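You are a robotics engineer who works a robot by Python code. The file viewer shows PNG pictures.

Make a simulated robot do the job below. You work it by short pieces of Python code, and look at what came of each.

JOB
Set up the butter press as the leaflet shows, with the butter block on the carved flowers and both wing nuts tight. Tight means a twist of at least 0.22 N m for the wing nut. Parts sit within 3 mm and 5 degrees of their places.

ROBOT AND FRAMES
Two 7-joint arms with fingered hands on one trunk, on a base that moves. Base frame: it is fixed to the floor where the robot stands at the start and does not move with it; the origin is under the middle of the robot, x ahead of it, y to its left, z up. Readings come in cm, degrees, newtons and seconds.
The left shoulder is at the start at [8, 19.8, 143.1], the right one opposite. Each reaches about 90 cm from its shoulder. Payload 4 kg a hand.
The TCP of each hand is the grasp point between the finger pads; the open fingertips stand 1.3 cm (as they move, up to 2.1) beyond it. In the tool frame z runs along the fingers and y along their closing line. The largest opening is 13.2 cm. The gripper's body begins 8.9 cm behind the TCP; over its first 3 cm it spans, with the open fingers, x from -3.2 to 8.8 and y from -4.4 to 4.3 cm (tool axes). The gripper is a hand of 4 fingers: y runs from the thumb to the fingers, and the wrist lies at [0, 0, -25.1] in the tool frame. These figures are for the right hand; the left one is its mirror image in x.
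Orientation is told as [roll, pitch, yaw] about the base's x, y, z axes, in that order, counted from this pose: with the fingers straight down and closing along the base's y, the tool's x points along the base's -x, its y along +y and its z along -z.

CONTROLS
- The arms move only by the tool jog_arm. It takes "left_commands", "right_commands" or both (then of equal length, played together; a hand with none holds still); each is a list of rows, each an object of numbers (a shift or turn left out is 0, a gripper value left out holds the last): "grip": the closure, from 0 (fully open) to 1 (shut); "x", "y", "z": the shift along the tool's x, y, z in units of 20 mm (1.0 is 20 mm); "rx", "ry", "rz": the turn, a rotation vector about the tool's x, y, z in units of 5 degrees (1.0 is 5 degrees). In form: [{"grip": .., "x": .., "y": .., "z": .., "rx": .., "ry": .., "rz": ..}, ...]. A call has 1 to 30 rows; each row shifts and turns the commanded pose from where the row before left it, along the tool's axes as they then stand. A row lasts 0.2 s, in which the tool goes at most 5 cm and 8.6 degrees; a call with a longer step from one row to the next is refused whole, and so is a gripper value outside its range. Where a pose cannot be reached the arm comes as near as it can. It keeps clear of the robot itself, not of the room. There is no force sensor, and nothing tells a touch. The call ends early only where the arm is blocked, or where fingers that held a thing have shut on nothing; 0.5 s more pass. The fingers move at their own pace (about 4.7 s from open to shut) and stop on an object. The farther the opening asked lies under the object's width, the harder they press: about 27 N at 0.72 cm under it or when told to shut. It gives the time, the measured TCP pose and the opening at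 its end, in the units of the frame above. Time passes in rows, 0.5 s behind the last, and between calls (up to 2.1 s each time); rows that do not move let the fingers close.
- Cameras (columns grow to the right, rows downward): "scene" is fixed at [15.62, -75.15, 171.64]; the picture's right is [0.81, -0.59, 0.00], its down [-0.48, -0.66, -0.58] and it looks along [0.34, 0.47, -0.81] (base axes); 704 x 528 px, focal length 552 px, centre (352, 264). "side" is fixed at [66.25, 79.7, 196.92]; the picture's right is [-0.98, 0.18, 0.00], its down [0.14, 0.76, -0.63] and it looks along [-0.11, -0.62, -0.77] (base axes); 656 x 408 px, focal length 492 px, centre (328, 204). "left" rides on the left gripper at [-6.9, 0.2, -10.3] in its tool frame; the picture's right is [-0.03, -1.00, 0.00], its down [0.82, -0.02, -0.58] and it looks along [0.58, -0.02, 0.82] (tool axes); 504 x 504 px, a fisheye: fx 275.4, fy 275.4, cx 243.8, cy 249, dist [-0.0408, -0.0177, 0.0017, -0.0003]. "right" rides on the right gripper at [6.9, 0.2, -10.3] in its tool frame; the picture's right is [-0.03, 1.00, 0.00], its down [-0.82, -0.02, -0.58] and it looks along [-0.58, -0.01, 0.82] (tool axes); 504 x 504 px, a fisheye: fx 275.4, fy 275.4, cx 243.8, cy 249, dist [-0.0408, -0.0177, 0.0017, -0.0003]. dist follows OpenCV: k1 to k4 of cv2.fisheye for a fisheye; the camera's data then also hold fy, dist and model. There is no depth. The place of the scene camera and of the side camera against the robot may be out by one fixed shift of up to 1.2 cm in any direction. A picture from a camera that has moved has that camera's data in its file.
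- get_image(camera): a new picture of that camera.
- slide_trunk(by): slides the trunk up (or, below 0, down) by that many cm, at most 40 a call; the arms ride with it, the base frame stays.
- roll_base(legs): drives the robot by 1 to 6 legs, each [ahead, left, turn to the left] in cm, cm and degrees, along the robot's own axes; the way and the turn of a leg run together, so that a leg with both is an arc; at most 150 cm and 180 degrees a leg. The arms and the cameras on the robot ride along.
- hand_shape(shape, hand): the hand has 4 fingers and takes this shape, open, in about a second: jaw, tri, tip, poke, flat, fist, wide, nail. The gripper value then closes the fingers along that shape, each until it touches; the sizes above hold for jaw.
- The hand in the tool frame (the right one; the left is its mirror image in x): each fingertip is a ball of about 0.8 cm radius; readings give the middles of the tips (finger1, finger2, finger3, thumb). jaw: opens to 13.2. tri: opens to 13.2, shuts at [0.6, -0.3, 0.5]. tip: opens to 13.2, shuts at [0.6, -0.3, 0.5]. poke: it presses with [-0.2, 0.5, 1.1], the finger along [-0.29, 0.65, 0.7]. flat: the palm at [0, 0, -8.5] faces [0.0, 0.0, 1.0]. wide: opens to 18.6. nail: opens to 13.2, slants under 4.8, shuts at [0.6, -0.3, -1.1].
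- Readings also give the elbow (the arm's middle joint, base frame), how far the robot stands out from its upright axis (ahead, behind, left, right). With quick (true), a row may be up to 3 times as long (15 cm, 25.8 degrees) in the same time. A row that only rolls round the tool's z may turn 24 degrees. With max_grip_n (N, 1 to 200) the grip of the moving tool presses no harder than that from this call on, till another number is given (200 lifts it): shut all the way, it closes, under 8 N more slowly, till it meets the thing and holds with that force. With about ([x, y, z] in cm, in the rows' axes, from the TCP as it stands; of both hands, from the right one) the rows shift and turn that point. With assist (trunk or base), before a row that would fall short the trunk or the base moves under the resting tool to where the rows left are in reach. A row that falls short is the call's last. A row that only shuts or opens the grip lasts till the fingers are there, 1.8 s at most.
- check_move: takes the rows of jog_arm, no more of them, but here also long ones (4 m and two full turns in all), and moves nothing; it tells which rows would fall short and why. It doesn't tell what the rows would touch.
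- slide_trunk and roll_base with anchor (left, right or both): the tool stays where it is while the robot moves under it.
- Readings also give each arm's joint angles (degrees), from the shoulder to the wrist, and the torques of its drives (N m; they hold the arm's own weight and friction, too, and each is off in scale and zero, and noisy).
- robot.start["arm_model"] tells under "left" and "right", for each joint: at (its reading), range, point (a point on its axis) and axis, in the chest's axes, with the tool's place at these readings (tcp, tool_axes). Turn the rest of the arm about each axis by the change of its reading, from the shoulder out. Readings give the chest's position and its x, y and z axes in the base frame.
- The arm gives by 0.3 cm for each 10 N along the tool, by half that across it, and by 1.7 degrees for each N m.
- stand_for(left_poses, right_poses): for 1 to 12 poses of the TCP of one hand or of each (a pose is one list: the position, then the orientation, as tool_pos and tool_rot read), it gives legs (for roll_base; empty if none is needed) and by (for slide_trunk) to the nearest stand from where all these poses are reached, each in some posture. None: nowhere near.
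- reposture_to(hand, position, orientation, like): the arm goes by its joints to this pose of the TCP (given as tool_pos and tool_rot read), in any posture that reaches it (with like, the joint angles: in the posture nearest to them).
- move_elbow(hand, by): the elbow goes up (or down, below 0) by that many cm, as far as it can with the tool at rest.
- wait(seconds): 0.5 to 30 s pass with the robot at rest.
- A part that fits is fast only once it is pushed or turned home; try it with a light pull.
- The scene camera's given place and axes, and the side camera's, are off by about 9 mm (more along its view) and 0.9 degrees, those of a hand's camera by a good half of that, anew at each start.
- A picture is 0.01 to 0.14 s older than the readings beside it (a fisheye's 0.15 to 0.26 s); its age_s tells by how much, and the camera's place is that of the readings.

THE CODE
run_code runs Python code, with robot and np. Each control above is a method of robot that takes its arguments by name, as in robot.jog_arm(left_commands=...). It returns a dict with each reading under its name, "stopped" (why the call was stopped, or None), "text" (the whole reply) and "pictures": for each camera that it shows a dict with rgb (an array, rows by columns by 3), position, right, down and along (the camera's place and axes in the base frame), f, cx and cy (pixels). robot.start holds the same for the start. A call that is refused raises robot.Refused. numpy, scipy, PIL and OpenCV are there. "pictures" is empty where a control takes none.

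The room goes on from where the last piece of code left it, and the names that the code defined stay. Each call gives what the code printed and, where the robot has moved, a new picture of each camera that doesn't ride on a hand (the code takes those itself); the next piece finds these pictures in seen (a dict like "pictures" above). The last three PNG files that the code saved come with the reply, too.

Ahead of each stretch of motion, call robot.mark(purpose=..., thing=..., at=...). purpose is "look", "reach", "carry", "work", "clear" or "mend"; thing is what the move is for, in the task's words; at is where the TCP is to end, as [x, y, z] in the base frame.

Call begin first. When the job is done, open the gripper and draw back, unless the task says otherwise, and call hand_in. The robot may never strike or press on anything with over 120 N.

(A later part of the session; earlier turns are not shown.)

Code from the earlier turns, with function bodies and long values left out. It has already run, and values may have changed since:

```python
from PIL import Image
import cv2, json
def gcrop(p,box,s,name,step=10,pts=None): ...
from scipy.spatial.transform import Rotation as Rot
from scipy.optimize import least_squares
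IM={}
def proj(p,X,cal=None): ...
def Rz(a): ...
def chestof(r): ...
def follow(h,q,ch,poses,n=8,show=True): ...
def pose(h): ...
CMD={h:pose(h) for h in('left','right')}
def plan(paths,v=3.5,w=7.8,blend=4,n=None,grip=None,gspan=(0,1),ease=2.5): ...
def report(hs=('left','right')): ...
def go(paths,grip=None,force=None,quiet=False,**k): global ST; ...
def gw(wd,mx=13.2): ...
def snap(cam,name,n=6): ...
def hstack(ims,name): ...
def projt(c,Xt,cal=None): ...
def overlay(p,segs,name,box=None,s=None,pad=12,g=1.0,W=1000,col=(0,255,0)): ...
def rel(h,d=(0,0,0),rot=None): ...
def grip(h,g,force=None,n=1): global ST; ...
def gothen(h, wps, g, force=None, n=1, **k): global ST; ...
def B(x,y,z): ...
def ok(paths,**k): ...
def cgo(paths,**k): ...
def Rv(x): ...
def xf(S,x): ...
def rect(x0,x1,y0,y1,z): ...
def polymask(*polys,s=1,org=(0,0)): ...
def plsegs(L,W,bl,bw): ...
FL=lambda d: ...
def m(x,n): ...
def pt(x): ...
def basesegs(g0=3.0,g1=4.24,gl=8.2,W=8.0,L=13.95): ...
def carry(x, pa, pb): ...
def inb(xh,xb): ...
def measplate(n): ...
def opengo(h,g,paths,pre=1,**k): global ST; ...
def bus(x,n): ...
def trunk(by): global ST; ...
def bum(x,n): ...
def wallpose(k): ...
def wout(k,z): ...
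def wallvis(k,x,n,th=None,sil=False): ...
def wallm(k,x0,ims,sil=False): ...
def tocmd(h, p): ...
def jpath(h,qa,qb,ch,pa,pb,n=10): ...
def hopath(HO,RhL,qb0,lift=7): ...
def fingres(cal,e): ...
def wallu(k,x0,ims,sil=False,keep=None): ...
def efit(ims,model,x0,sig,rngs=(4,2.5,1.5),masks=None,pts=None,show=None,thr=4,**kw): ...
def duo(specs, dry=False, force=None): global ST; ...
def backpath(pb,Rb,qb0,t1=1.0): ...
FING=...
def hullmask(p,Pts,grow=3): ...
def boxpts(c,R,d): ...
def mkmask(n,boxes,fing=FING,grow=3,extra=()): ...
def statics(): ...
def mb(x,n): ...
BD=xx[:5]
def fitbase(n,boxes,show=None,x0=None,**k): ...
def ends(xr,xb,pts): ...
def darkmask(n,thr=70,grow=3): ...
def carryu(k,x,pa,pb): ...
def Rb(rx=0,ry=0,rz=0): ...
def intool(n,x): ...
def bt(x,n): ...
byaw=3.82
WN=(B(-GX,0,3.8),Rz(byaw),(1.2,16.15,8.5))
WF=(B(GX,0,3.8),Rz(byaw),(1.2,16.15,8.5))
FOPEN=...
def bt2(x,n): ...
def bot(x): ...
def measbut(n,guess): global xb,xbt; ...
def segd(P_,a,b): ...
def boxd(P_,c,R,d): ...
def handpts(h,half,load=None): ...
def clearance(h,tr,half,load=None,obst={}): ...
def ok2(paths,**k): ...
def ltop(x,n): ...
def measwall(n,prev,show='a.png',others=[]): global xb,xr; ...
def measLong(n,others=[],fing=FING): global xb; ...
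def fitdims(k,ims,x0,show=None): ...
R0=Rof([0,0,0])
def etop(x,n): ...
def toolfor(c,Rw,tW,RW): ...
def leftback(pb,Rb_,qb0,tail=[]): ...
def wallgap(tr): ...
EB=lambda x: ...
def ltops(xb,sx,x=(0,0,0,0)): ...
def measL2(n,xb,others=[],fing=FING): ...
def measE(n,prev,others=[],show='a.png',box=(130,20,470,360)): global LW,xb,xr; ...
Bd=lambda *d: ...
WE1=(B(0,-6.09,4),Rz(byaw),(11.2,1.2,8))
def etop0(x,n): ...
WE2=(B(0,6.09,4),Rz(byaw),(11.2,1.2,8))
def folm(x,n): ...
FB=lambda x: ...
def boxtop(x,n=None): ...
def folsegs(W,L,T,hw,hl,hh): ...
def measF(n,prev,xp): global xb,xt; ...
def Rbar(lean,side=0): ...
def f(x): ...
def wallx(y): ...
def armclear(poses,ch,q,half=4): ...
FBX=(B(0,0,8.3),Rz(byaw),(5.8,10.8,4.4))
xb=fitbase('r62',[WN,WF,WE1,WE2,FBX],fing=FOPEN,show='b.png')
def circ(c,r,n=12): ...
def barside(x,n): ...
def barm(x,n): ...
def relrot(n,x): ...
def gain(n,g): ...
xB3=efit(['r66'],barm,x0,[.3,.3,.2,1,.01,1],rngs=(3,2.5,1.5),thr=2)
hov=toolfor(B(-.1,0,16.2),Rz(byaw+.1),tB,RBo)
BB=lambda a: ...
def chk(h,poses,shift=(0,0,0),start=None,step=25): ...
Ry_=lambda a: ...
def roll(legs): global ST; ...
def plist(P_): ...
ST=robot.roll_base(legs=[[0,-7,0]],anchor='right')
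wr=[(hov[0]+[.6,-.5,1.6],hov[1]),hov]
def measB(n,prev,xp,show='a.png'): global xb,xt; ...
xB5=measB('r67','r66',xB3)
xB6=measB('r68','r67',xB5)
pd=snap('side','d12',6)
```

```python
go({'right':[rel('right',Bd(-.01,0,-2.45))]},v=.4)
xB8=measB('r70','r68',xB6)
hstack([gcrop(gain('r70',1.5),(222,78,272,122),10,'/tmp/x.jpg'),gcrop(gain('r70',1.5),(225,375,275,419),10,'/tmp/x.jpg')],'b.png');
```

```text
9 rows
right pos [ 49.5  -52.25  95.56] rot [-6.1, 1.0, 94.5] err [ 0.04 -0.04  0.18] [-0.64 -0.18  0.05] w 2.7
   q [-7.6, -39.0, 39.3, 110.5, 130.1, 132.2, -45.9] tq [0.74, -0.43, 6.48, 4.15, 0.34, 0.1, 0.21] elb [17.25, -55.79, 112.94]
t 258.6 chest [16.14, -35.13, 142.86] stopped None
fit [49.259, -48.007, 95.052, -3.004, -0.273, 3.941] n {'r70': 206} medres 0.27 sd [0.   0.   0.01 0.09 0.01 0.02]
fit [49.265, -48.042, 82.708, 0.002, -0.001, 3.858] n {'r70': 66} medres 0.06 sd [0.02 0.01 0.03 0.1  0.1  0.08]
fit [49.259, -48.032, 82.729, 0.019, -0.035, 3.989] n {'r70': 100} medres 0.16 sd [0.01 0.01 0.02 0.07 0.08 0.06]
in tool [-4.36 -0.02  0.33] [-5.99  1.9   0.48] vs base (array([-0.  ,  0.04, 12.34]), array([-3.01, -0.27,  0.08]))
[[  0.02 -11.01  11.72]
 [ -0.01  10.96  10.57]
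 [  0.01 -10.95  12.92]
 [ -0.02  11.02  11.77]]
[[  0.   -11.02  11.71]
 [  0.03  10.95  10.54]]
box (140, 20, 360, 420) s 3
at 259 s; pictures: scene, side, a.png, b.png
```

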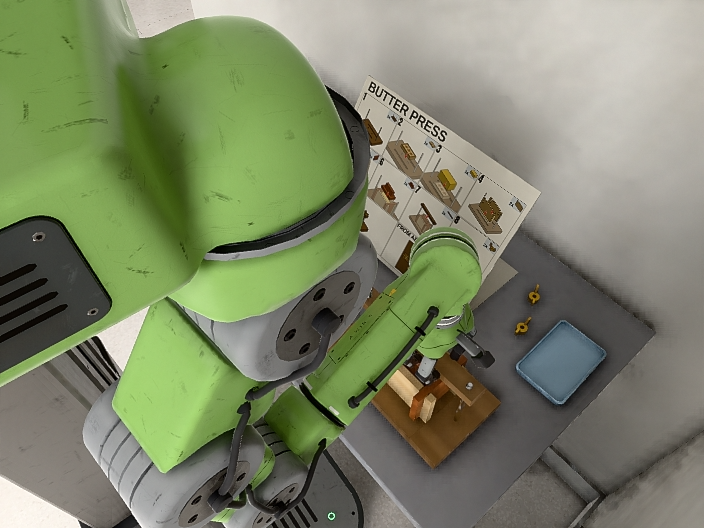

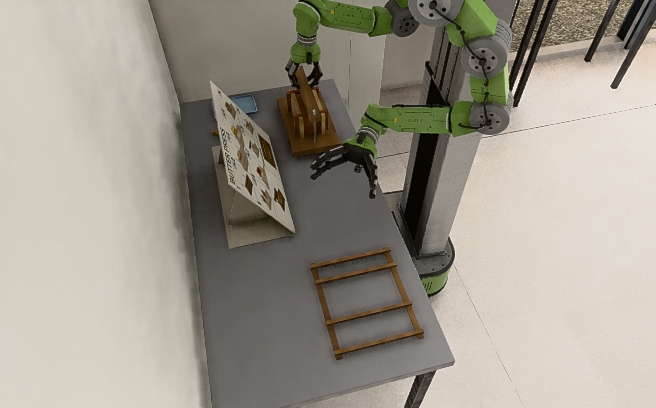

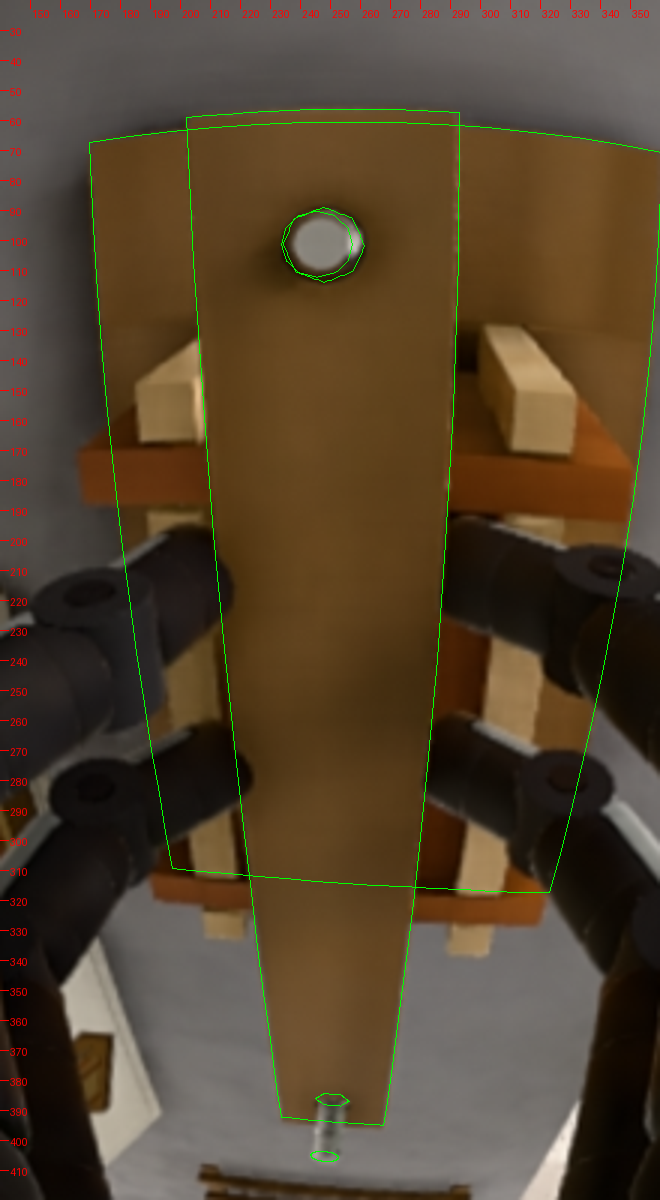

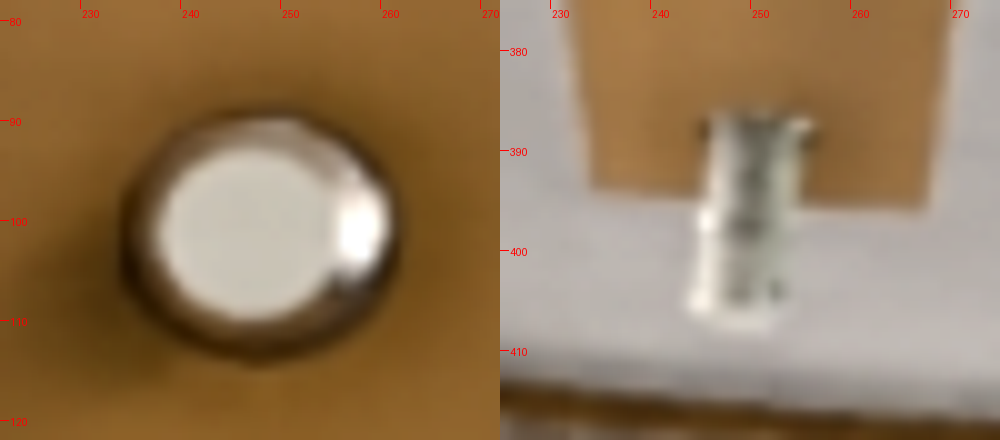

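```python
gothen('right',[rel('right',Bd(-.06,-.07,0))],gw(4.3),v=.2)
p=snap('right','r71',8)
BX=(B(0,0,11.4),Rz(byaw),(3.4,25.7,2.2))
xb=fitbase('r71',[WN,WF,WE1,WE2,FBX,BX],fing=list(FING)+list(FOPEN))
def barm0(x,n): return barm(x,n)[[0,1,2,3]]
xB9=efit(['r71'],barm0,np.r_[xf([0,0,12.2],xb),xb[3:]],[.1,.1,.3,2,.3,.5],rngs=(5,3,2,1.5),thr=2,show='a.png',box=(140,20,360,420)); print(inb(xB9,xb))
ps=snap('scene','s14',6); pd=snap('side','d13',6)
S=np.vstack([xf(barm(np.zeros(6),0),np.r_[B(0,0,12.2),0,0,byaw])])
hstack([overlay(ps,S,None,box=(400,320,510,440),s=6),overlay(pd,S,None,box=(270,50,350,160),s=6.5)],'b.png')
```

```text
right pos [ 49.55 -52.27  95.08] rot [-6.1, 0.5, 94.7] err [ 0.14  0.02 -0.3 ] [-0.14 -0.14  0.25] w 4.27
   q [-6.9, -38.9, 38.6, 110.6, 131.2, 131.5, -45.9] tq [0.78, 0.79, 8.11, 5.42, 0.14, -0.09, 0.2] elb [16.91, -55.65, 113.29]
t 260.3 chest [16.17, -35.15, 142.85] stopped None
   tips [[1.8, 2.99, 0.56], [-1.79, 2.92, 0.49], [-1.78, -2.92, 0.51], [1.8, -2.91, 0.51]]
fit [49.138, -48.002, 82.744, 0.006, 0.003, 3.821] n {'r71': 65} medres 0.07 sd [0.02 0.01 0.03 0.1  0.1  0.08]
fit [49.141, -48.088, 94.745, -0.562, 0.016, 3.774] n {'r71': 190} medres 0.16 sd [0.   0.01 0.02 0.13 0.25 0.02]
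box (140, 20, 360, 420) s 3
(array([-0.  , -0.09, 12.  ]), array([-0.57,  0.01, -0.05]))
box (400, 320, 510, 440) s 6
box (270, 50, 350, 160) s 6.5
at 260 s; pictures: scene, side, a.png, b.png
```

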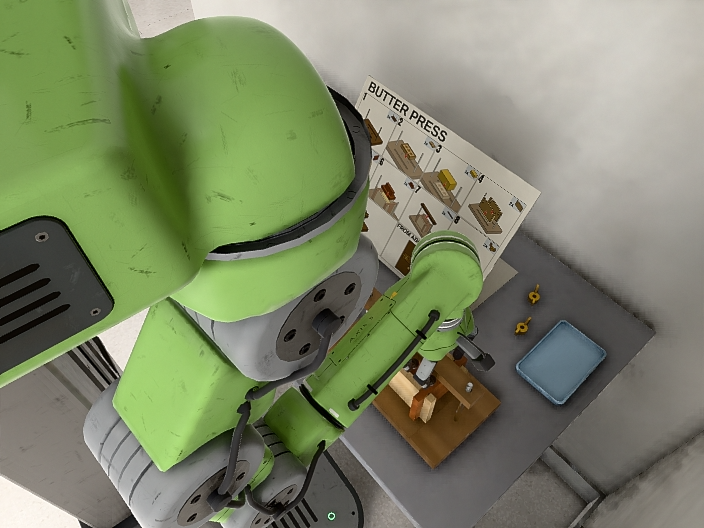

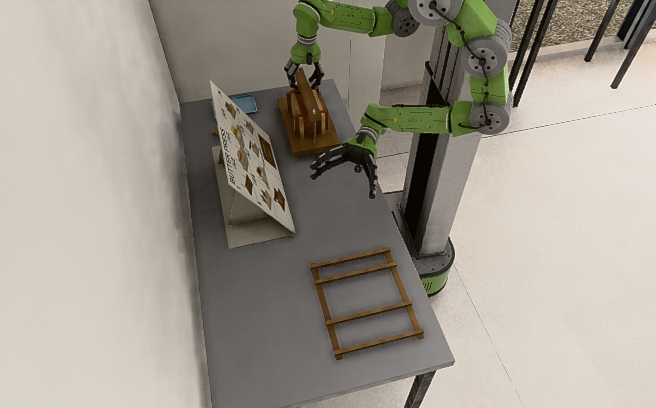

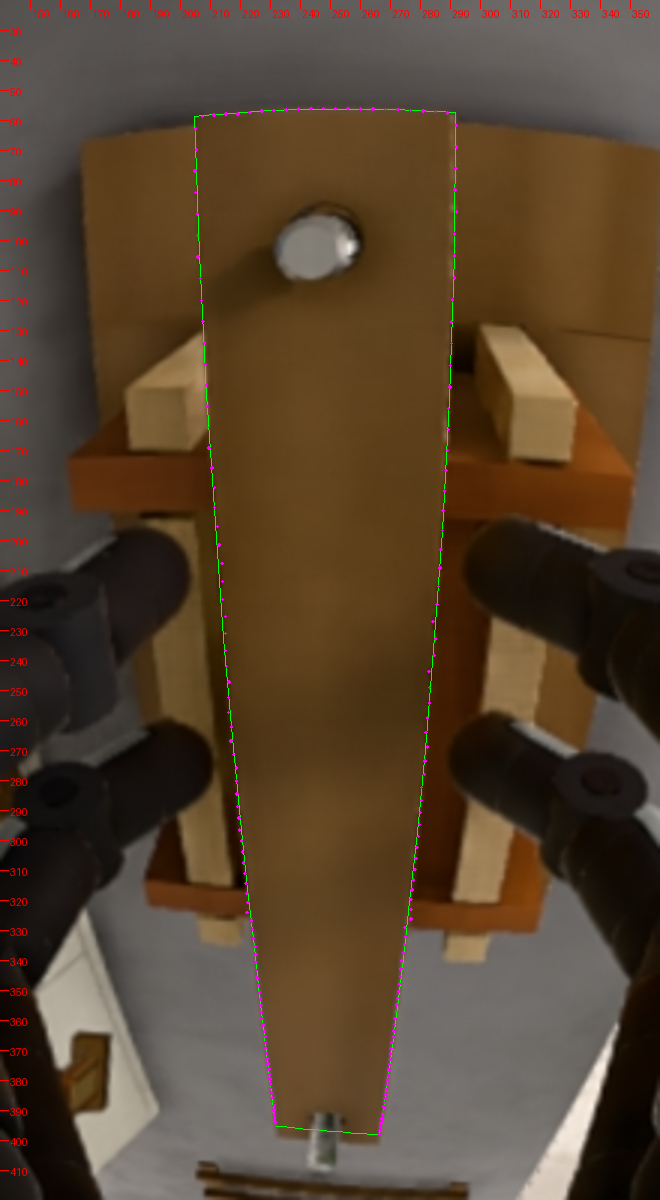

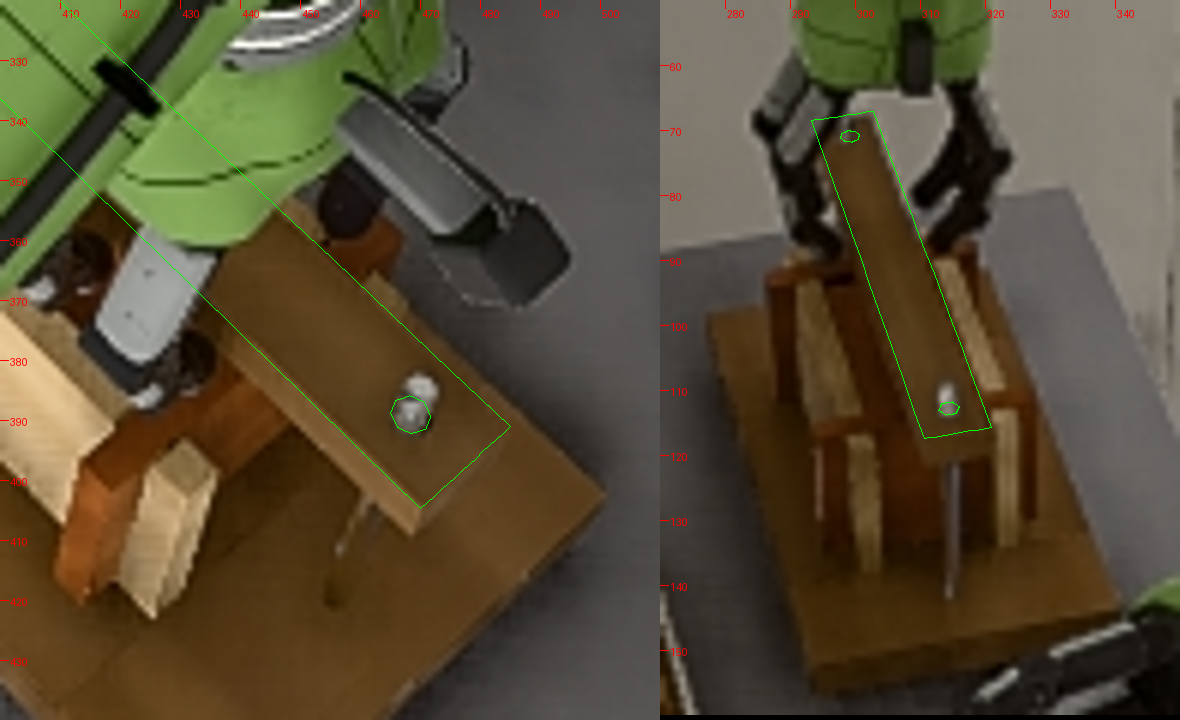

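```python
ims=[]
for n in('r62','r63','r64','r66','s14'):
    u=proj(IM[n],[[72.95,-52.94,80.9]])[0]; w=34 if n[0]=='r' else 17
    ims.append(gcrop(gain(n,1.5),(int(u[0]-w),int(u[1]-w),int(u[0]+w),int(u[1]+w)),7*34/w,'/tmp/x.jpg'))
hstack(ims[:3],'a.png'); hstack(ims[3:],'b.png')
u=proj(IM['r62'],[[80.11,-49.51,80.9]])[0]; gcrop(gain('r62',1.5),(int(u[0]-25),int(u[1]-25),int(u[0]+25),int(u[1]+25)),12,'c.png');
```

```text
at 260 s; pictures: a.png, b.png, c.png
```

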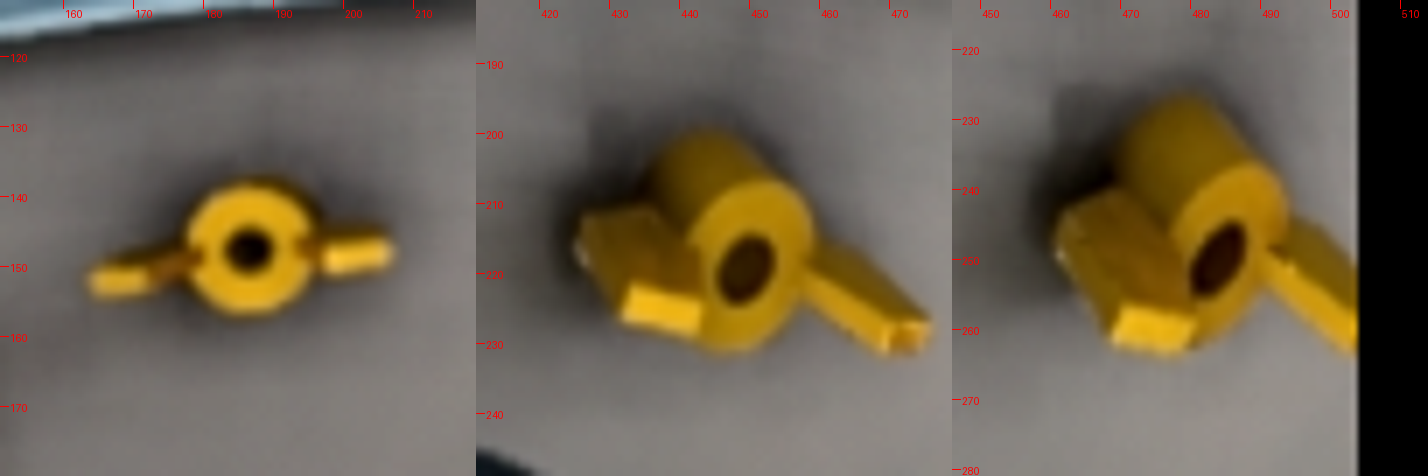

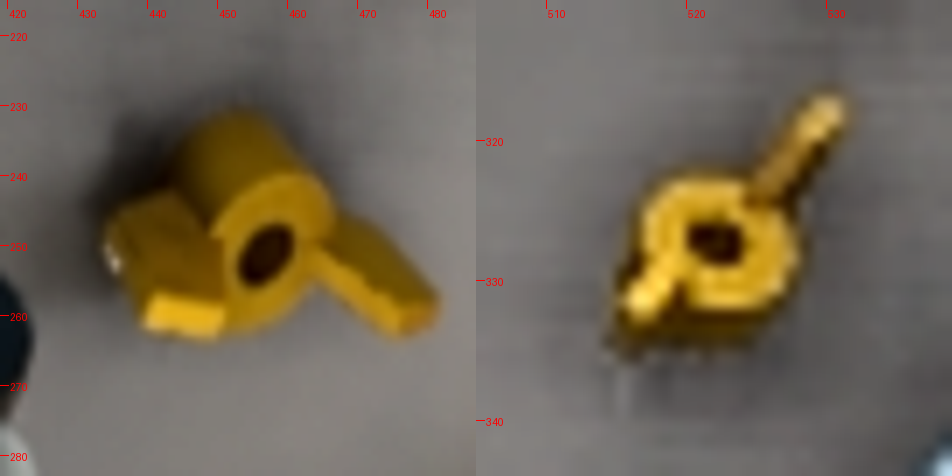

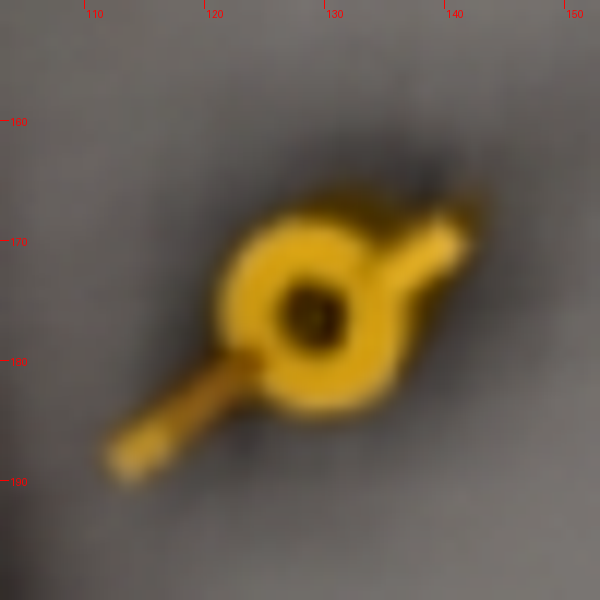

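```python
from scipy.spatial import ConvexHull
from scipy import ndimage as ndi
def nutparts(D):
    R,H,cx,cz,a,b,th,t=D[:8]; an=np.linspace(0,2*np.pi,24,endpoint=False)
    hub=np.array([(R*np.cos(k),R*np.sin(k),z) for z in(0,H) for k in an]); c,s=np.cos(np.radians(th)),np.sin(np.radians(th))
    W=[np.array([(sg*(cx+i*a*c+j*b*s),k*t/2,cz-i*a*s+j*b*c) for k in(-1,1) for i,j in((-1,-1),(1,-1),(1,1),(-1,1))]) for sg in(1,-1)]
    return [hub]+W
def sdpoly(P_,U):
    h=ConvexHull(P_); e=h.equations; d=(U@e[:,:2].T+e[:,2]).max(1); return d
def ycontour(n,c,w,lev=.5,k=4):
    u=proj(IM[n],[c])[0]; x0,y0=int(u[0]-w),int(u[1]-w); A=IM[n]['rgb'][max(y0,0):y0+2*w,max(x0,0):x0+2*w].astype(float)
    Y=((A[...,0]+A[...,1])/2-A[...,2])/(A.sum(2)/3+12); Yu=cv2.resize(Y,None,fx=k,fy=k,interpolation=cv2.INTER_CUBIC)
    cs,_=cv2.findContours((Yu>lev).astype(np.uint8),cv2.RETR_EXTERNAL,cv2.CHAIN_APPROX_NONE); C=max(cs,key=len)[:,0].astype(float)
    C=(C+.5)/k+[max(x0,0),max(y0,0)]; return C[C[:,0]<502][::3]
c2=[72.95,-52.94,81.2]; NS=['r62','r63','r64','r66']; CT={n:ycontour(n,c2,36,.6) for n in NS}
HOLE={'r62':(186.6,147.7),'r63':(449.7,219.3),'r64':(484.2,250),'r66':(457,251.3)}
def f(x):
    D=x[:8]; r=[]
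    for i,n in enumerate(NS):
        xx=np.r_[x[9+3*i:12+3*i],0,0,x[8]]
        r.append(np.min([sdpoly(proj(IM[n],xf(P_,xx)),CT[n]) for P_ in nutparts(D)],0)*.5)
        r.append((proj(IM[n],xf([[0,0,D[1]]],xx))[0]-HOLE[n])*3); r.append((xx[:3]-[72.95,-52.85,80.02])/.1)
    return np.concatenate(r)
s=least_squares(f,np.r_[.95,1.2,1.45,1.5,.5,.9,30,.45,4,[72.95,-52.85,80]*4],loss='soft_l1',diff_step=None)
ND=s.x[:8]; print(ND.round(3),s.x[8],s.x[9:].reshape(4,3),np.sqrt(np.mean(s.fun**2))); print(nutparts(ND)[1][:4])
def nutsegs(D,rh=.36):
    P_=nutparts(D); S=circ((0,0,D[1]),D[0],16)+circ((0,0,0),D[0],16)+circ((0,0,D[1]),rh,10)
    for W in P_[1:]:
        for i in range(4): S+=[(W[i],W[(i+1)%4]),(W[4+i],W[4+(i+1)%4]),(W[i],W[4+i])]
    return np.array(S)
hstack([overlay(IM[n],xf(nutsegs(ND),np.r_[s.x[9+3*i:12+3*i],0,0,s.x[8]]),None,s=8,pad=5) for i,n in enumerate(NS)],'a.png')
C1=ycontour('r62',[80.11,-49.51,81.2],24,.6)
s1=least_squares(lambda x:np.min([sdpoly(proj(IM['r62'],xf(P_,np.r_[x[:2],s.x[11],0,0,x[2]])),C1) for P_ in nutparts(ND)],0),[80.1,-49.5,25]); print('nut1',s1.x)
```

```text
[ 0.99  1.12  1.58  1.36  0.5   0.85 13.75  0.35] 6.763556854395881 [[ 72.81 -52.84  80.02]
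 [ 72.76 -52.88  80.16]
 [ 72.83 -52.98  80.06]
 [ 72.71 -52.98  80.04]] 0.3051755269629734
[[ 0.89 -0.17  0.65]
 [ 1.86 -0.17  0.41]
 [ 2.26 -0.17  2.07]
 [ 1.3  -0.17  2.31]]
box (159, 132, 211, 161) s 8
box (420, 195, 480, 236) s 8
box (455, 222, 504, 268) s 8
box (429, 226, 486, 268) s 8
nut1 [ 79.96 -49.42  29.62]
at 260 s; pictures: a.png
```

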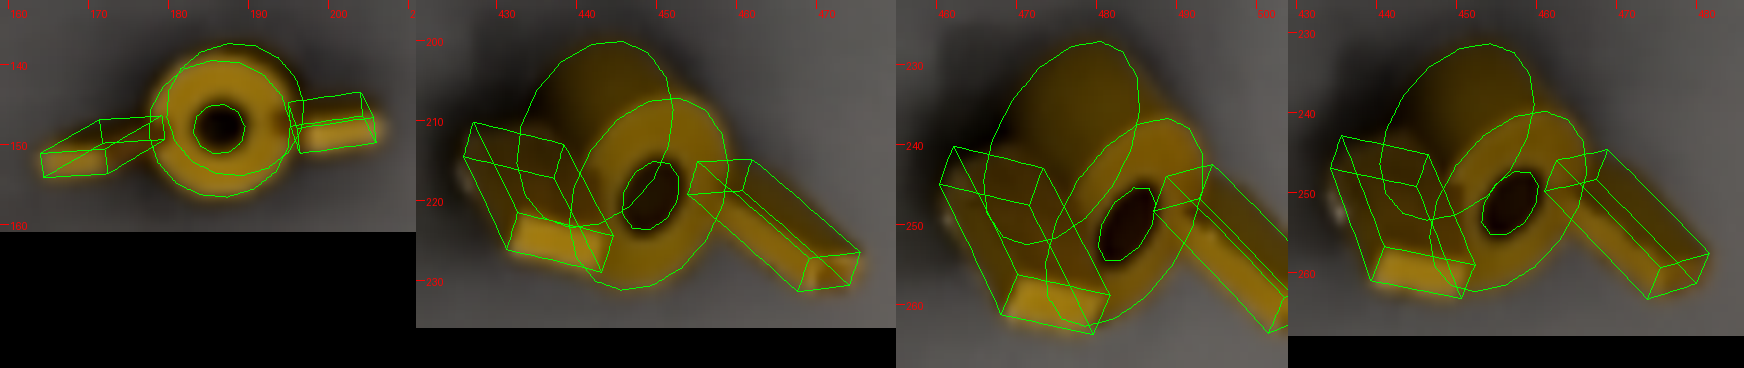

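```python
BARX=(B(0,0,11.3),Rz(byaw),(3.4,25.7,1.9))
robot.mark(purpose='reach',thing='wing nut',at=[72.8,-52.9,82.1])
RN=Rz(186.8)@R0; pN=np.array([72.75,-52.9,84.8])
wr=[rel('right',(0,0,5)),(np.array([62,-54,99.]),Rz(140)@R0),(pN+[0,0,4],RN),(pN,RN)]
kw=dict(blend=2.5,v=3,w=8.4,grip={'right':gw(2.2)},gspan=(.3,1))
rows,traj=plan({'right':wr},**kw); clearance('right',traj['right'][3:],3.7,None,{'bar':BARX}); follow('right',np.array(ST['right_joint angles']),chestof(ST),wr)
cgo({'right':wr},**kw)
p=snap('right','r72')
xN=np.r_[72.78,-52.92,80.05,0,0,6.8]
overlay(p,xf(nutsegs(ND),xN),'a.png',box=(180,130,320,310),s=6);
ps=snap('scene','s15',4); pd=snap('side','d14',4)
```

```text
{'rodL': 13.8, 'rodR': 2.8, 'leaf': 4.1, 'zmin': 83.5, 'bar': 3.2}
right [ 49.41 -52.29 100.38] [-6.  0. 94.] q [ -6. -44.  51. 110. 122. 145. -56.] err 0.0 0.0 elbow [ 18. -55. 115.]
right [ 62. -54.  99.] [  0.   0. 140.] q [  -1.  -19.   61.   69.  124.  143. -105.] err 0.0 0.0 elbow [ 32. -55. 117.]
right [ 72.75 -52.9   88.8 ] [   0.    0. -173.] q [  -2.   13.   34.   44.  145.  109. -130.] err 0.0 0.0 elbow [ 42. -54. 118.]
right [ 72.75 -52.9   84.8 ] [   0.    0. -173.] q [  -2.   17.   26.   40.  149.  100. -126.] err 0.0 0.0 elbow [ 43. -54. 117.]
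16 rows
right pos [ 73.07 -52.88  84.74] rot [0.0, 0.1, -173.3] err [ 0.32  0.02 -0.06] [ 0.01 -0.1  -0.1 ] w 2.17
   q [-2.6, 16.6, 26.5, 40.5, 149.0, 100.4, -125.1] tq [0.7, 12.72, 12.59, 5.6, 0.04, 0.07, 0.18] elb [43.12, -54.24, 116.97]
t 264.3 chest [16.37, -35.21, 142.8] stopped None
box (180, 130, 320, 310) s 6
at 264 s; pictures: scene, side, a.png
```

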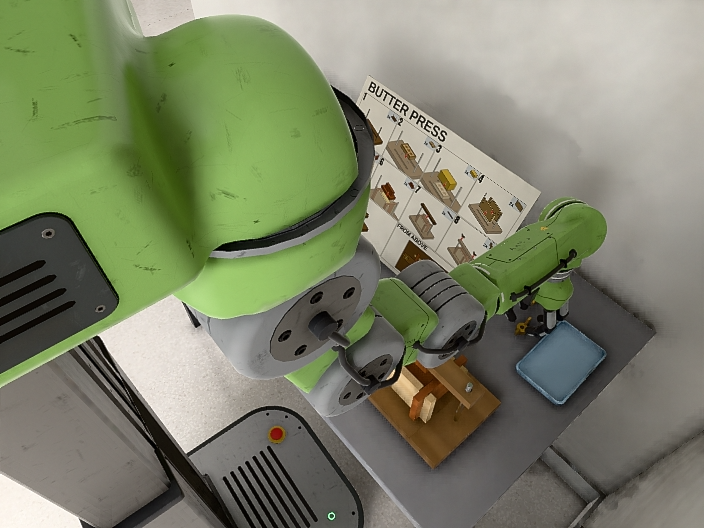

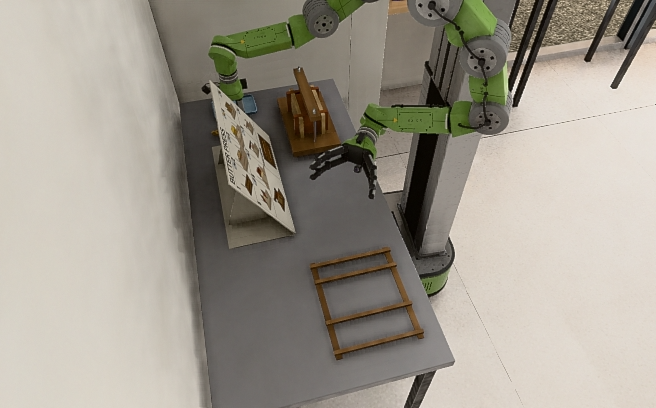

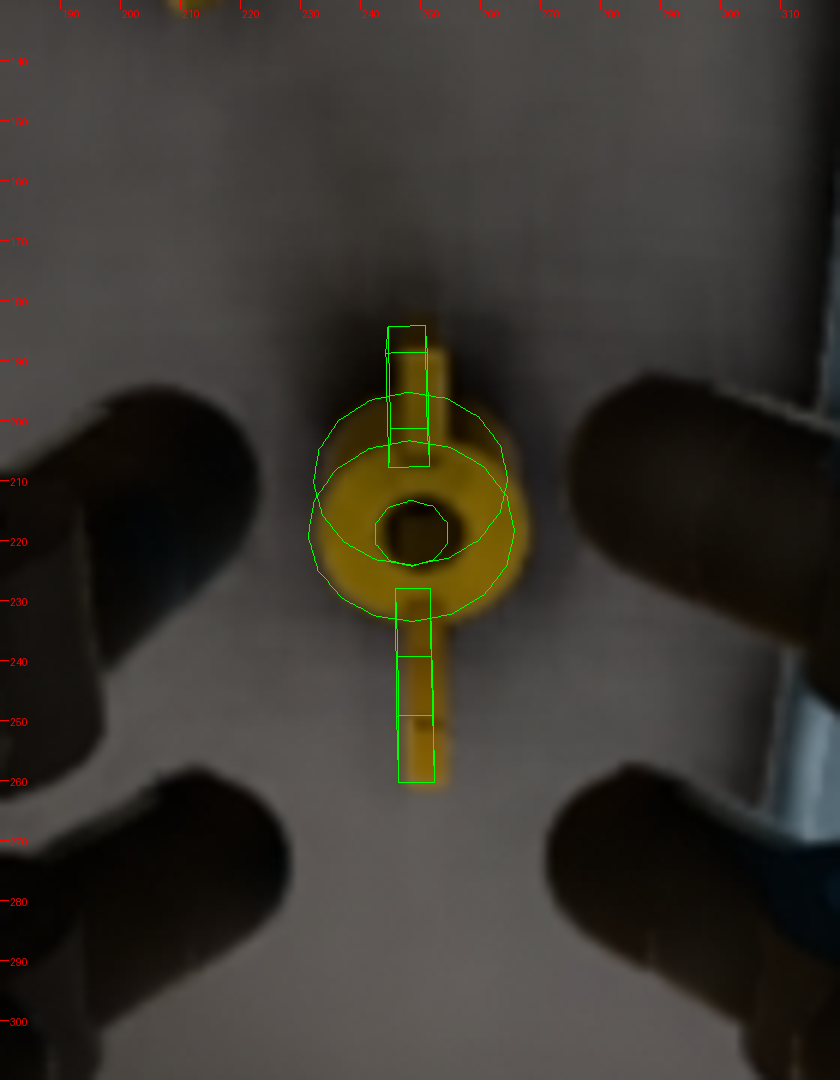

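```python
def nutm(x,n):
    D=ND.copy(); rh=RH
    if len(x)>6: D[0]=x[6]; rh=x[7]
    R,H=D[:2]; S=circ((0,0,H),rh,10)
    for a0 in(20,200):
        an=np.radians(np.linspace(a0,a0+140,8)); P_=np.c_[R*np.cos(an),R*np.sin(an),np.full(8,H)]; S+=[(P_[i],P_[i+1]) for i in range(7)]
    for W in nutparts(D)[1:]:
        S+=[(W[2],W[3]),(W[6],W[7]),(W[2],W[6]),(W[3],(W[3]+W[0])/2),(W[7],(W[7]+W[4])/2)]
    return xf(np.array(S),x)
RH=.39
def nutrot(n,x):
    Rn=intool(n,x)[1]@R0.T
    if Rn[0,0]<0: Rn=Rn@Rz(180)
    return np.degrees(Rot.from_matrix(Rn).as_rotvec())
x0=xN.copy(); x0[1]-=.14
xN=efit(['r72'],nutm,np.r_[x0,.99,.39],[.2,.2,.1,.1,.1,2,.03,.05],rngs=(3,2,1.5),thr=2,show='b.png'); tN=intool('r72',xN)[0]; print(tN,nutrot('r72',xN))
d=CMD['right'][1]@(tN-[0,0,2.05]); print(d)
go({'right':[rel('right',d*[1,1,.5],Rz(-nutrot('r72',xN)[2])),rel('right',d,Rz(-nutrot('r72',xN)[2]))]},v=.8,blend=.3)
p=snap('right','r73')
xN2=efit(['r73'],nutm,xN,[.2,.2,.15,.1,.1,2,.01,.02],rngs=(5,3,2,1.5),thr=2,show='a.png',box=(180,150,320,320)); print(intool('r73',xN2)[0],nutrot('r73',xN2),ST['right_fingertips'])
```

```text
fit [72.834, -53.03, 80.138, 0.002, 0.013, 6.541, 1.009, 0.417] n {'r72': 72} medres 0.09 sd [0.04 0.01 0.06 0.08 0.08 0.27 0.01 0.01]
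box (221, 176, 280, 272) s 11
[-0.22  0.07  4.52] [-0.01 -0.15  0.16]
[-0.21 -0.1  -2.47]
6 rows
right pos [ 72.63 -53.08  82.3 ] rot [0.0, 0.0, -173.3] err [ 0.09 -0.08 -0.03] [0.   0.   0.06] w 2.17
   q [-2.4, 18.7, 22.2, 38.4, 151.3, 94.8, -122.9] tq [0.99, 13.17, 12.16, 5.36, 0.1, 0.05, 0.17] elb [43.02, -54.2, 116.6]
t 265.7 chest [16.38, -35.21, 142.8] stopped None
fit [72.83, -53.013, 80.223, 0.01, 0.02, 6.351, 1.006, 0.418] n {'r73': 73} medres 0.11 sd [0.03 0.01 0.05 0.08 0.08 0.2  0.01 0.01]
box (180, 150, 320, 320) s 6
[ 0.27 -0.02  1.96] [0.07 0.04 0.47] [[1.82, 1.89, 0.48], [-1.86, 1.81, 0.46], [-1.76, -1.92, 0.61], [1.87, -1.94, 0.5]]
at 266 s; pictures: scene, side, b.png, a.png
```

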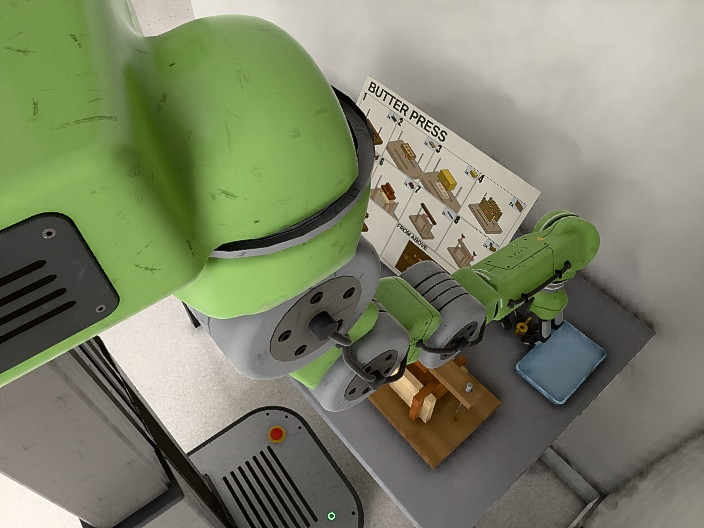

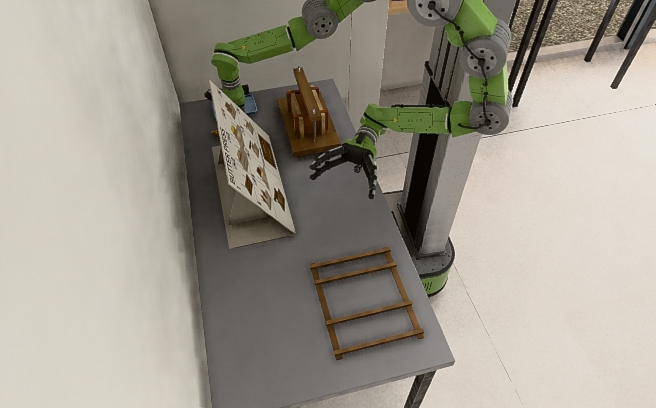

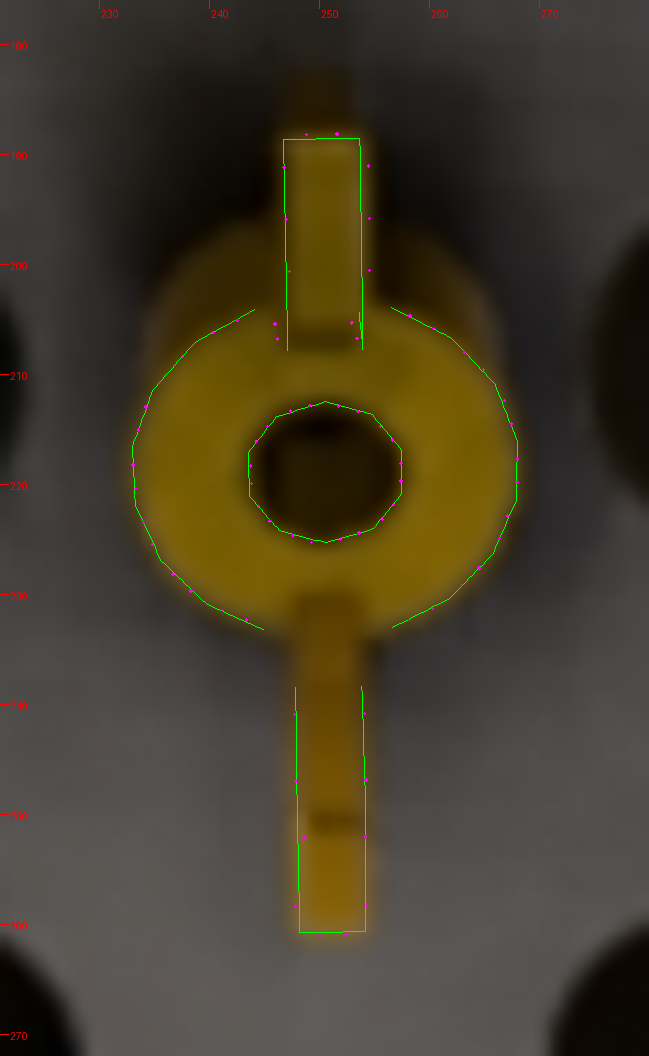

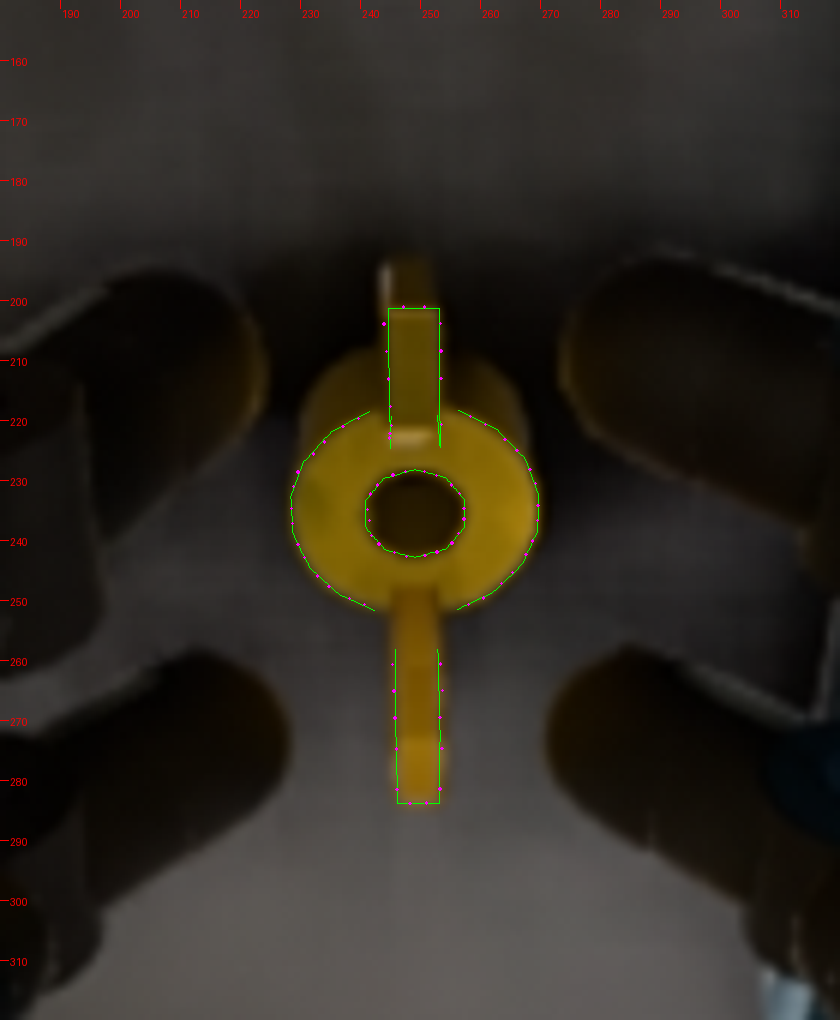

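```python
print(projt('right',np.array([[1.8,1.89,.5],[-1.8,1.85,.5],[-1.8,-1.92,.5],[1.8,-1.92,.5],[0,0,.93]])))
ND[0]=1.008; RH=.417; ND[7]=.38
go({'right':[rel('right',CMD['right'][1]@[.17,0,0])]},v=.2)
p=snap('right','r74')
xN2=efit(['r74'],nutm,xN2[:6],[.2,.2,.15,.1,.1,2],rngs=(5,3,2,1.5),thr=2); tN=intool('r74',xN2)[0]; print(tN,nutrot('r74',xN2))
if abs(tN[0])<.11:
    grip('right',1.0,16)
    p=snap('right','r75')
    xN3=efit(['r75'],nutm,xN2,[.2,.2,.15,.5,.5,3],rngs=(4,3,2,1.5),thr=2,show='a.png',box=(180,150,320,320)); print(intool('r75',xN3)[0],nutrot('r75',xN3))
```

```text
[[291.43 210.06]
 [285.92 272.38]
 [213.3  273.69]
 [206.11 211.71]
 [249.68 239.32]]
3 rows
right pos [ 72.72 -53.01  82.11] rot [0.0, 0.1, -173.3] err [ 0.01 -0.03 -0.22] [ 0.01 -0.1   0.06] w 2.17
   q [-2.4, 19.3, 21.8, 38.0, 151.5, 94.5, -122.7] tq [-0.13, 13.39, 11.32, 4.49, 0.04, 0.05, 0.27] elb [43.2, -54.32, 116.89]
t 266.8 chest [16.35, -35.22, 142.8] stopped None
fit [72.971, -53.145, 80.223, 0.032, 0.025, 6.606] n {'r74': 74} medres 0.15 sd [0.03 0.01 0.04 0.08 0.08 0.19]
[ 0.18 -0.07  1.89] [ 0.04 -0.12  0.2 ]
at 267 s; pictures: scene, side
```

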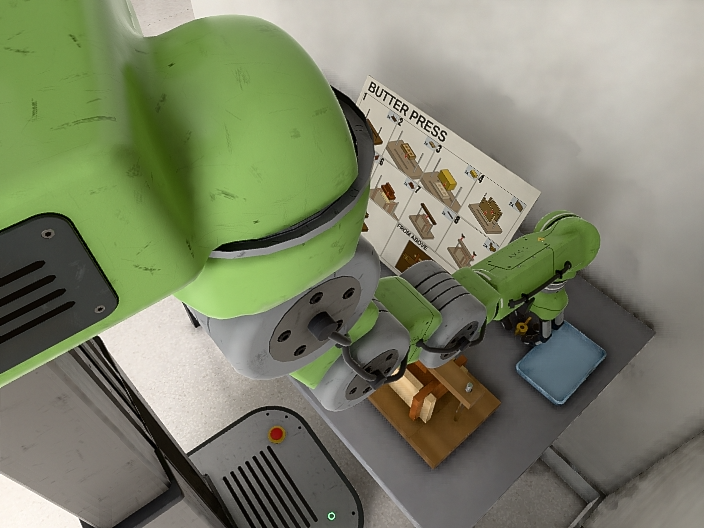

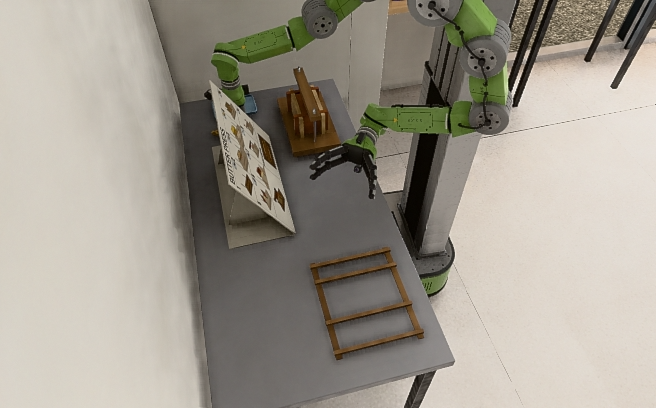

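```python
gothen('right',[rel('right',CMD['right'][1]@[.13,-.03,-.04])],1.0,force=16,v=.2)
p=snap('right','r75')
def nutm2(x,n): return nutm(x,n)[list(range(24))+[24,25,26,29,30,31]]
x0=carry(xN2,'r74','r75'); x0[0]-=.12
xN3=efit(['r75'],nutm2,x0,[.2,.2,.1,.5,.5,3],rngs=(4,3,2,1.5),thr=2,show='a.png',box=(180,150,320,320)); print(intool('r75',xN3)[0],nutrot('r75',xN3))
```

```text
right pos [ 72.9  -52.97  82.18] rot [0.0, 0.0, -173.3] err [ 0.07 -0.03 -0.19] [0.   0.   0.06] w 0.07
   q [-2.5, 19.6, 21.7, 37.8, 151.5, 94.4, -122.6] tq [0.24, 13.9, 11.9, 4.96, 0.1, -0.04, 0.19] elb [43.49, -54.24, 116.76]
t 268.6 chest [16.36, -35.21, 142.8] stopped None
   tips [[1.79, 0.78, 0.4], [-1.88, 0.75, 0.51], [-1.85, -0.61, 0.53], [1.83, -0.81, 0.47]]
fit [72.958, -52.981, 80.326, -0.288, 0.016, 6.138] n {'r75': 62} medres 0.17 sd [0.03 0.01 0.05 0.31 0.33 0.23]
box (180, 150, 320, 320) s 6
[0.05 0.06 1.93] [-0.2  -0.05  0.58]
at 269 s; pictures: scene, side, a.png
```

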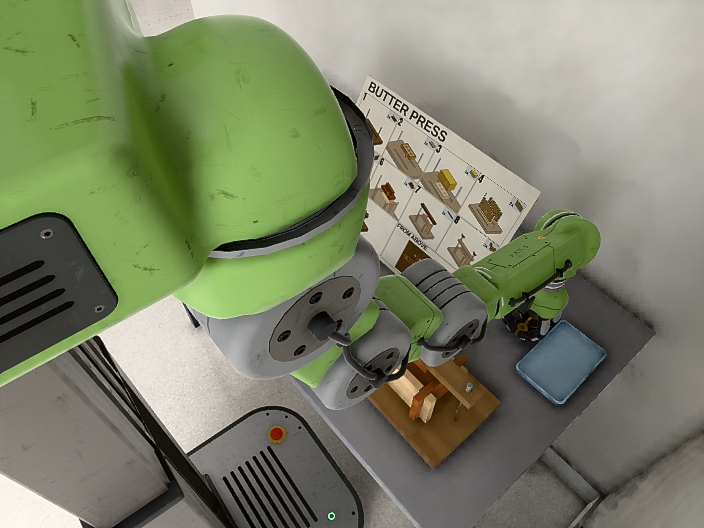

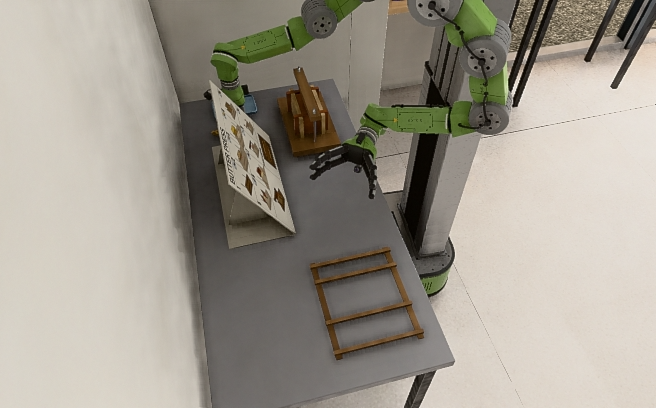

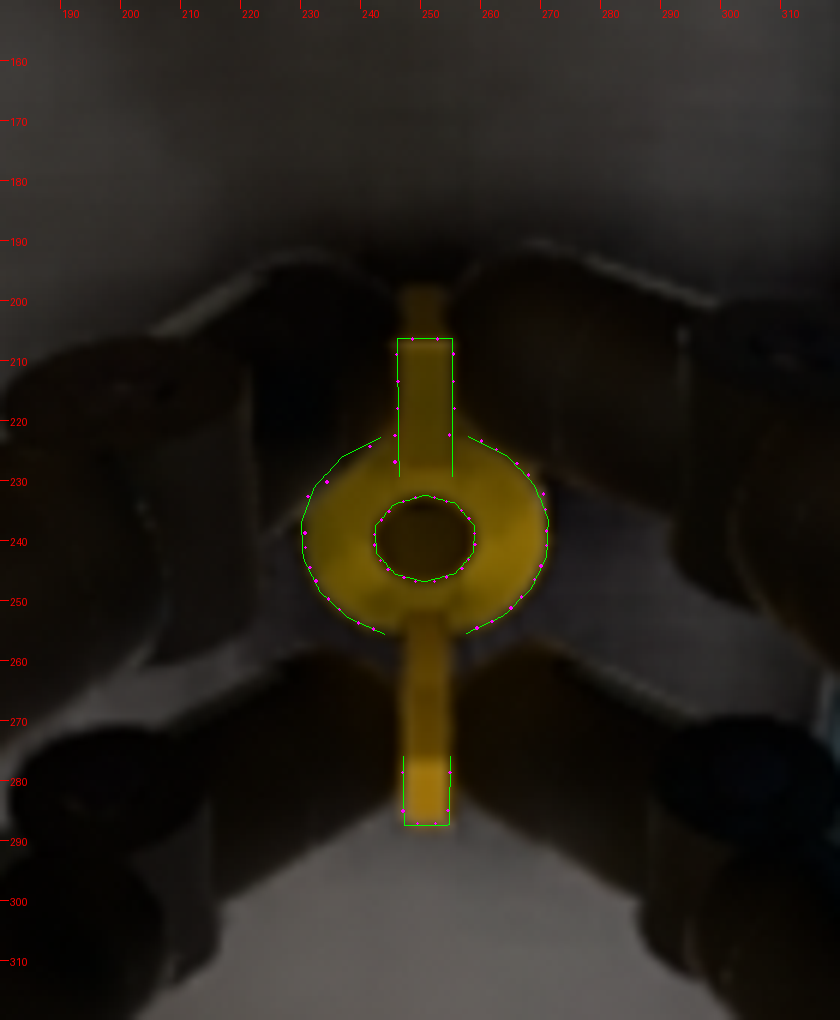

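```python
robot.mark(purpose='carry',thing='wing nut',at=[49.9,-58.9,98.3])
RN=Rz(184)@R0; pR=B(0,-11,13.75+.6+1.97)
wr=[rel('right',(0,0,5)),(np.array([65,-57,99.5]),RN),(pR+[1.5,0,1.6],RN),(pR,RN)]
kw=dict(blend=3,v=2.5)
rows,traj=plan({'right':wr},**kw); clearance('right',traj['right'][2:],2,np.array([(0,0,2.)]),{'bar':BARX}); follow('right',np.array(ST['right_joint angles']),chestof(ST),wr)
cgo({'right':wr},**kw); print([ (k,ST[k]) for k in ST if 'allow' in k])
p=snap('right','r76'); Image.fromarray(p['rgb']).resize((1008,1008),Image.LANCZOS).save('a.png')
```

```text
{'rodL': 19.7, 'rodR': 0.2, 'leaf': 4.3, 'zmin': 84.7, 'bar': 2.1}
right [ 72.83 -52.94  87.37] [   0.    0. -173.] q [  -2.   14.   31.   43.  146.  107. -128.] err 0.0 0.0 elbow [ 42. -54. 117.]
right [ 65.  -57.   99.5] [   0.    0. -176.] q [   3.  -15.   65.   58.  127.  138. -150.] err 0.0 0.0 elbow [ 35. -55. 119.]
right [ 51.42 -58.92 100.67] [   0.    0. -176.] q [   9.  -50.   77.   84.  124.  143. -158.] err 0.0 0.0 elbow [ 22. -54. 119.]
right [ 49.92 -58.92  99.07] [   0.    0. -176.] q [   9.  -52.   72.   88.  127.  139. -156.] err 0.0 0.0 elbow [ 20. -54. 118.]
STOPPED t: 272.9
left_tool_pos: [47.37, 0.01, 104.09]
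left_tool_rot: [116.2, 89.8, -7.9]
left_gripper_width: 13.75
left_shape: wide
left_fingertips: [[-1.8, 7.84, 0.28], [1.8, 7.85, 0.31], [1.81, -7.88, 0.18], [-1.77, -7.91, 0.31]]
left_joint angles: [-30.4, -49.3, 19.4, 105.0, 56.0, 104.7, 162.2]
left_joint torques: [-0.25, -3.09, 4.07, 6.19, -1.15, -0.19, -0.13]
left_elbow: [8.58, -6.48, 115.44]
right_tool_pos: [50.97, -58.76, 99.91]
right_tool_rot: [0.2, 0.7, -175.8]
right_gripper_width: 0.08
right_shape: jaw
right_fingertips: [[1.84, 0.79, 0.44], [-1.88, 0.75, 0.51], [-1.89, -0.61, 0.53], [1.75, -0.5, 0.38]]
right_joint angles: [7.9, -49.3, 71.3, 89.0, 124.1, 142.6, -158.0]
right_joint torques: [1.19, 2.79, 10.74, 5.15, 0.01, 0.16, 0.15]
right_elbow: [20.59, -54.39, 117.6]
right joints allow a turn about the tool's z of: [340.0, -10.0]
trunk travel left (down, up): [-83.6, 0.4]
robot x, y, heading: [16.31, -35.26, -0.0]
stands out: [44.1, 27.5, 40.9, 29.0]
chest position: [16.23, -35.23, 142.68]
chest axes: [[1.0, -0.0004, -0.0006], [0.0004, 1.0, -0.0002], [0.0006, 0.0002, 1.0]]
stopped in row 17 (right hand): the arm was blocked; the commanded pose is now the measured one
right pos [ 50.97 -58.76  99.91] rot [0.2, 0.7, -175.8] err [1.05 0.16 0.84] [-0.15 -0.71  0.2 ] w 0.08
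   q [7.9, -49.3, 71.3, 89.0, 124.1, 142.6, -158.0] tq [1.19, 2.79, 10.74, 5.15, 0.01, 0.16, 0.15] elb [20.59, -54.39, 117.6]
t 272.9 chest [16.23, -35.23, 142.68] stopped stopped in row 17 (right hand): the arm was blocked; the commanded pose is now the measured one
Traceback (most recent call last):
  File "code140", line 6, in <module>
    cgo({'right':wr},**kw); print([ (k,ST[k]) for k in ST if 'allow' in k])
    ~~~^^^^^^^^^^^^^^^^^^^
  File "code22", line 13, in cgo
    go(paths,**k)
    ~~^^^^^^^^^^^
  File "code11", line 62, in go
    raise RuntimeError('stopped')
RuntimeError: stopped
at 273 s; pictures: scene, side
```

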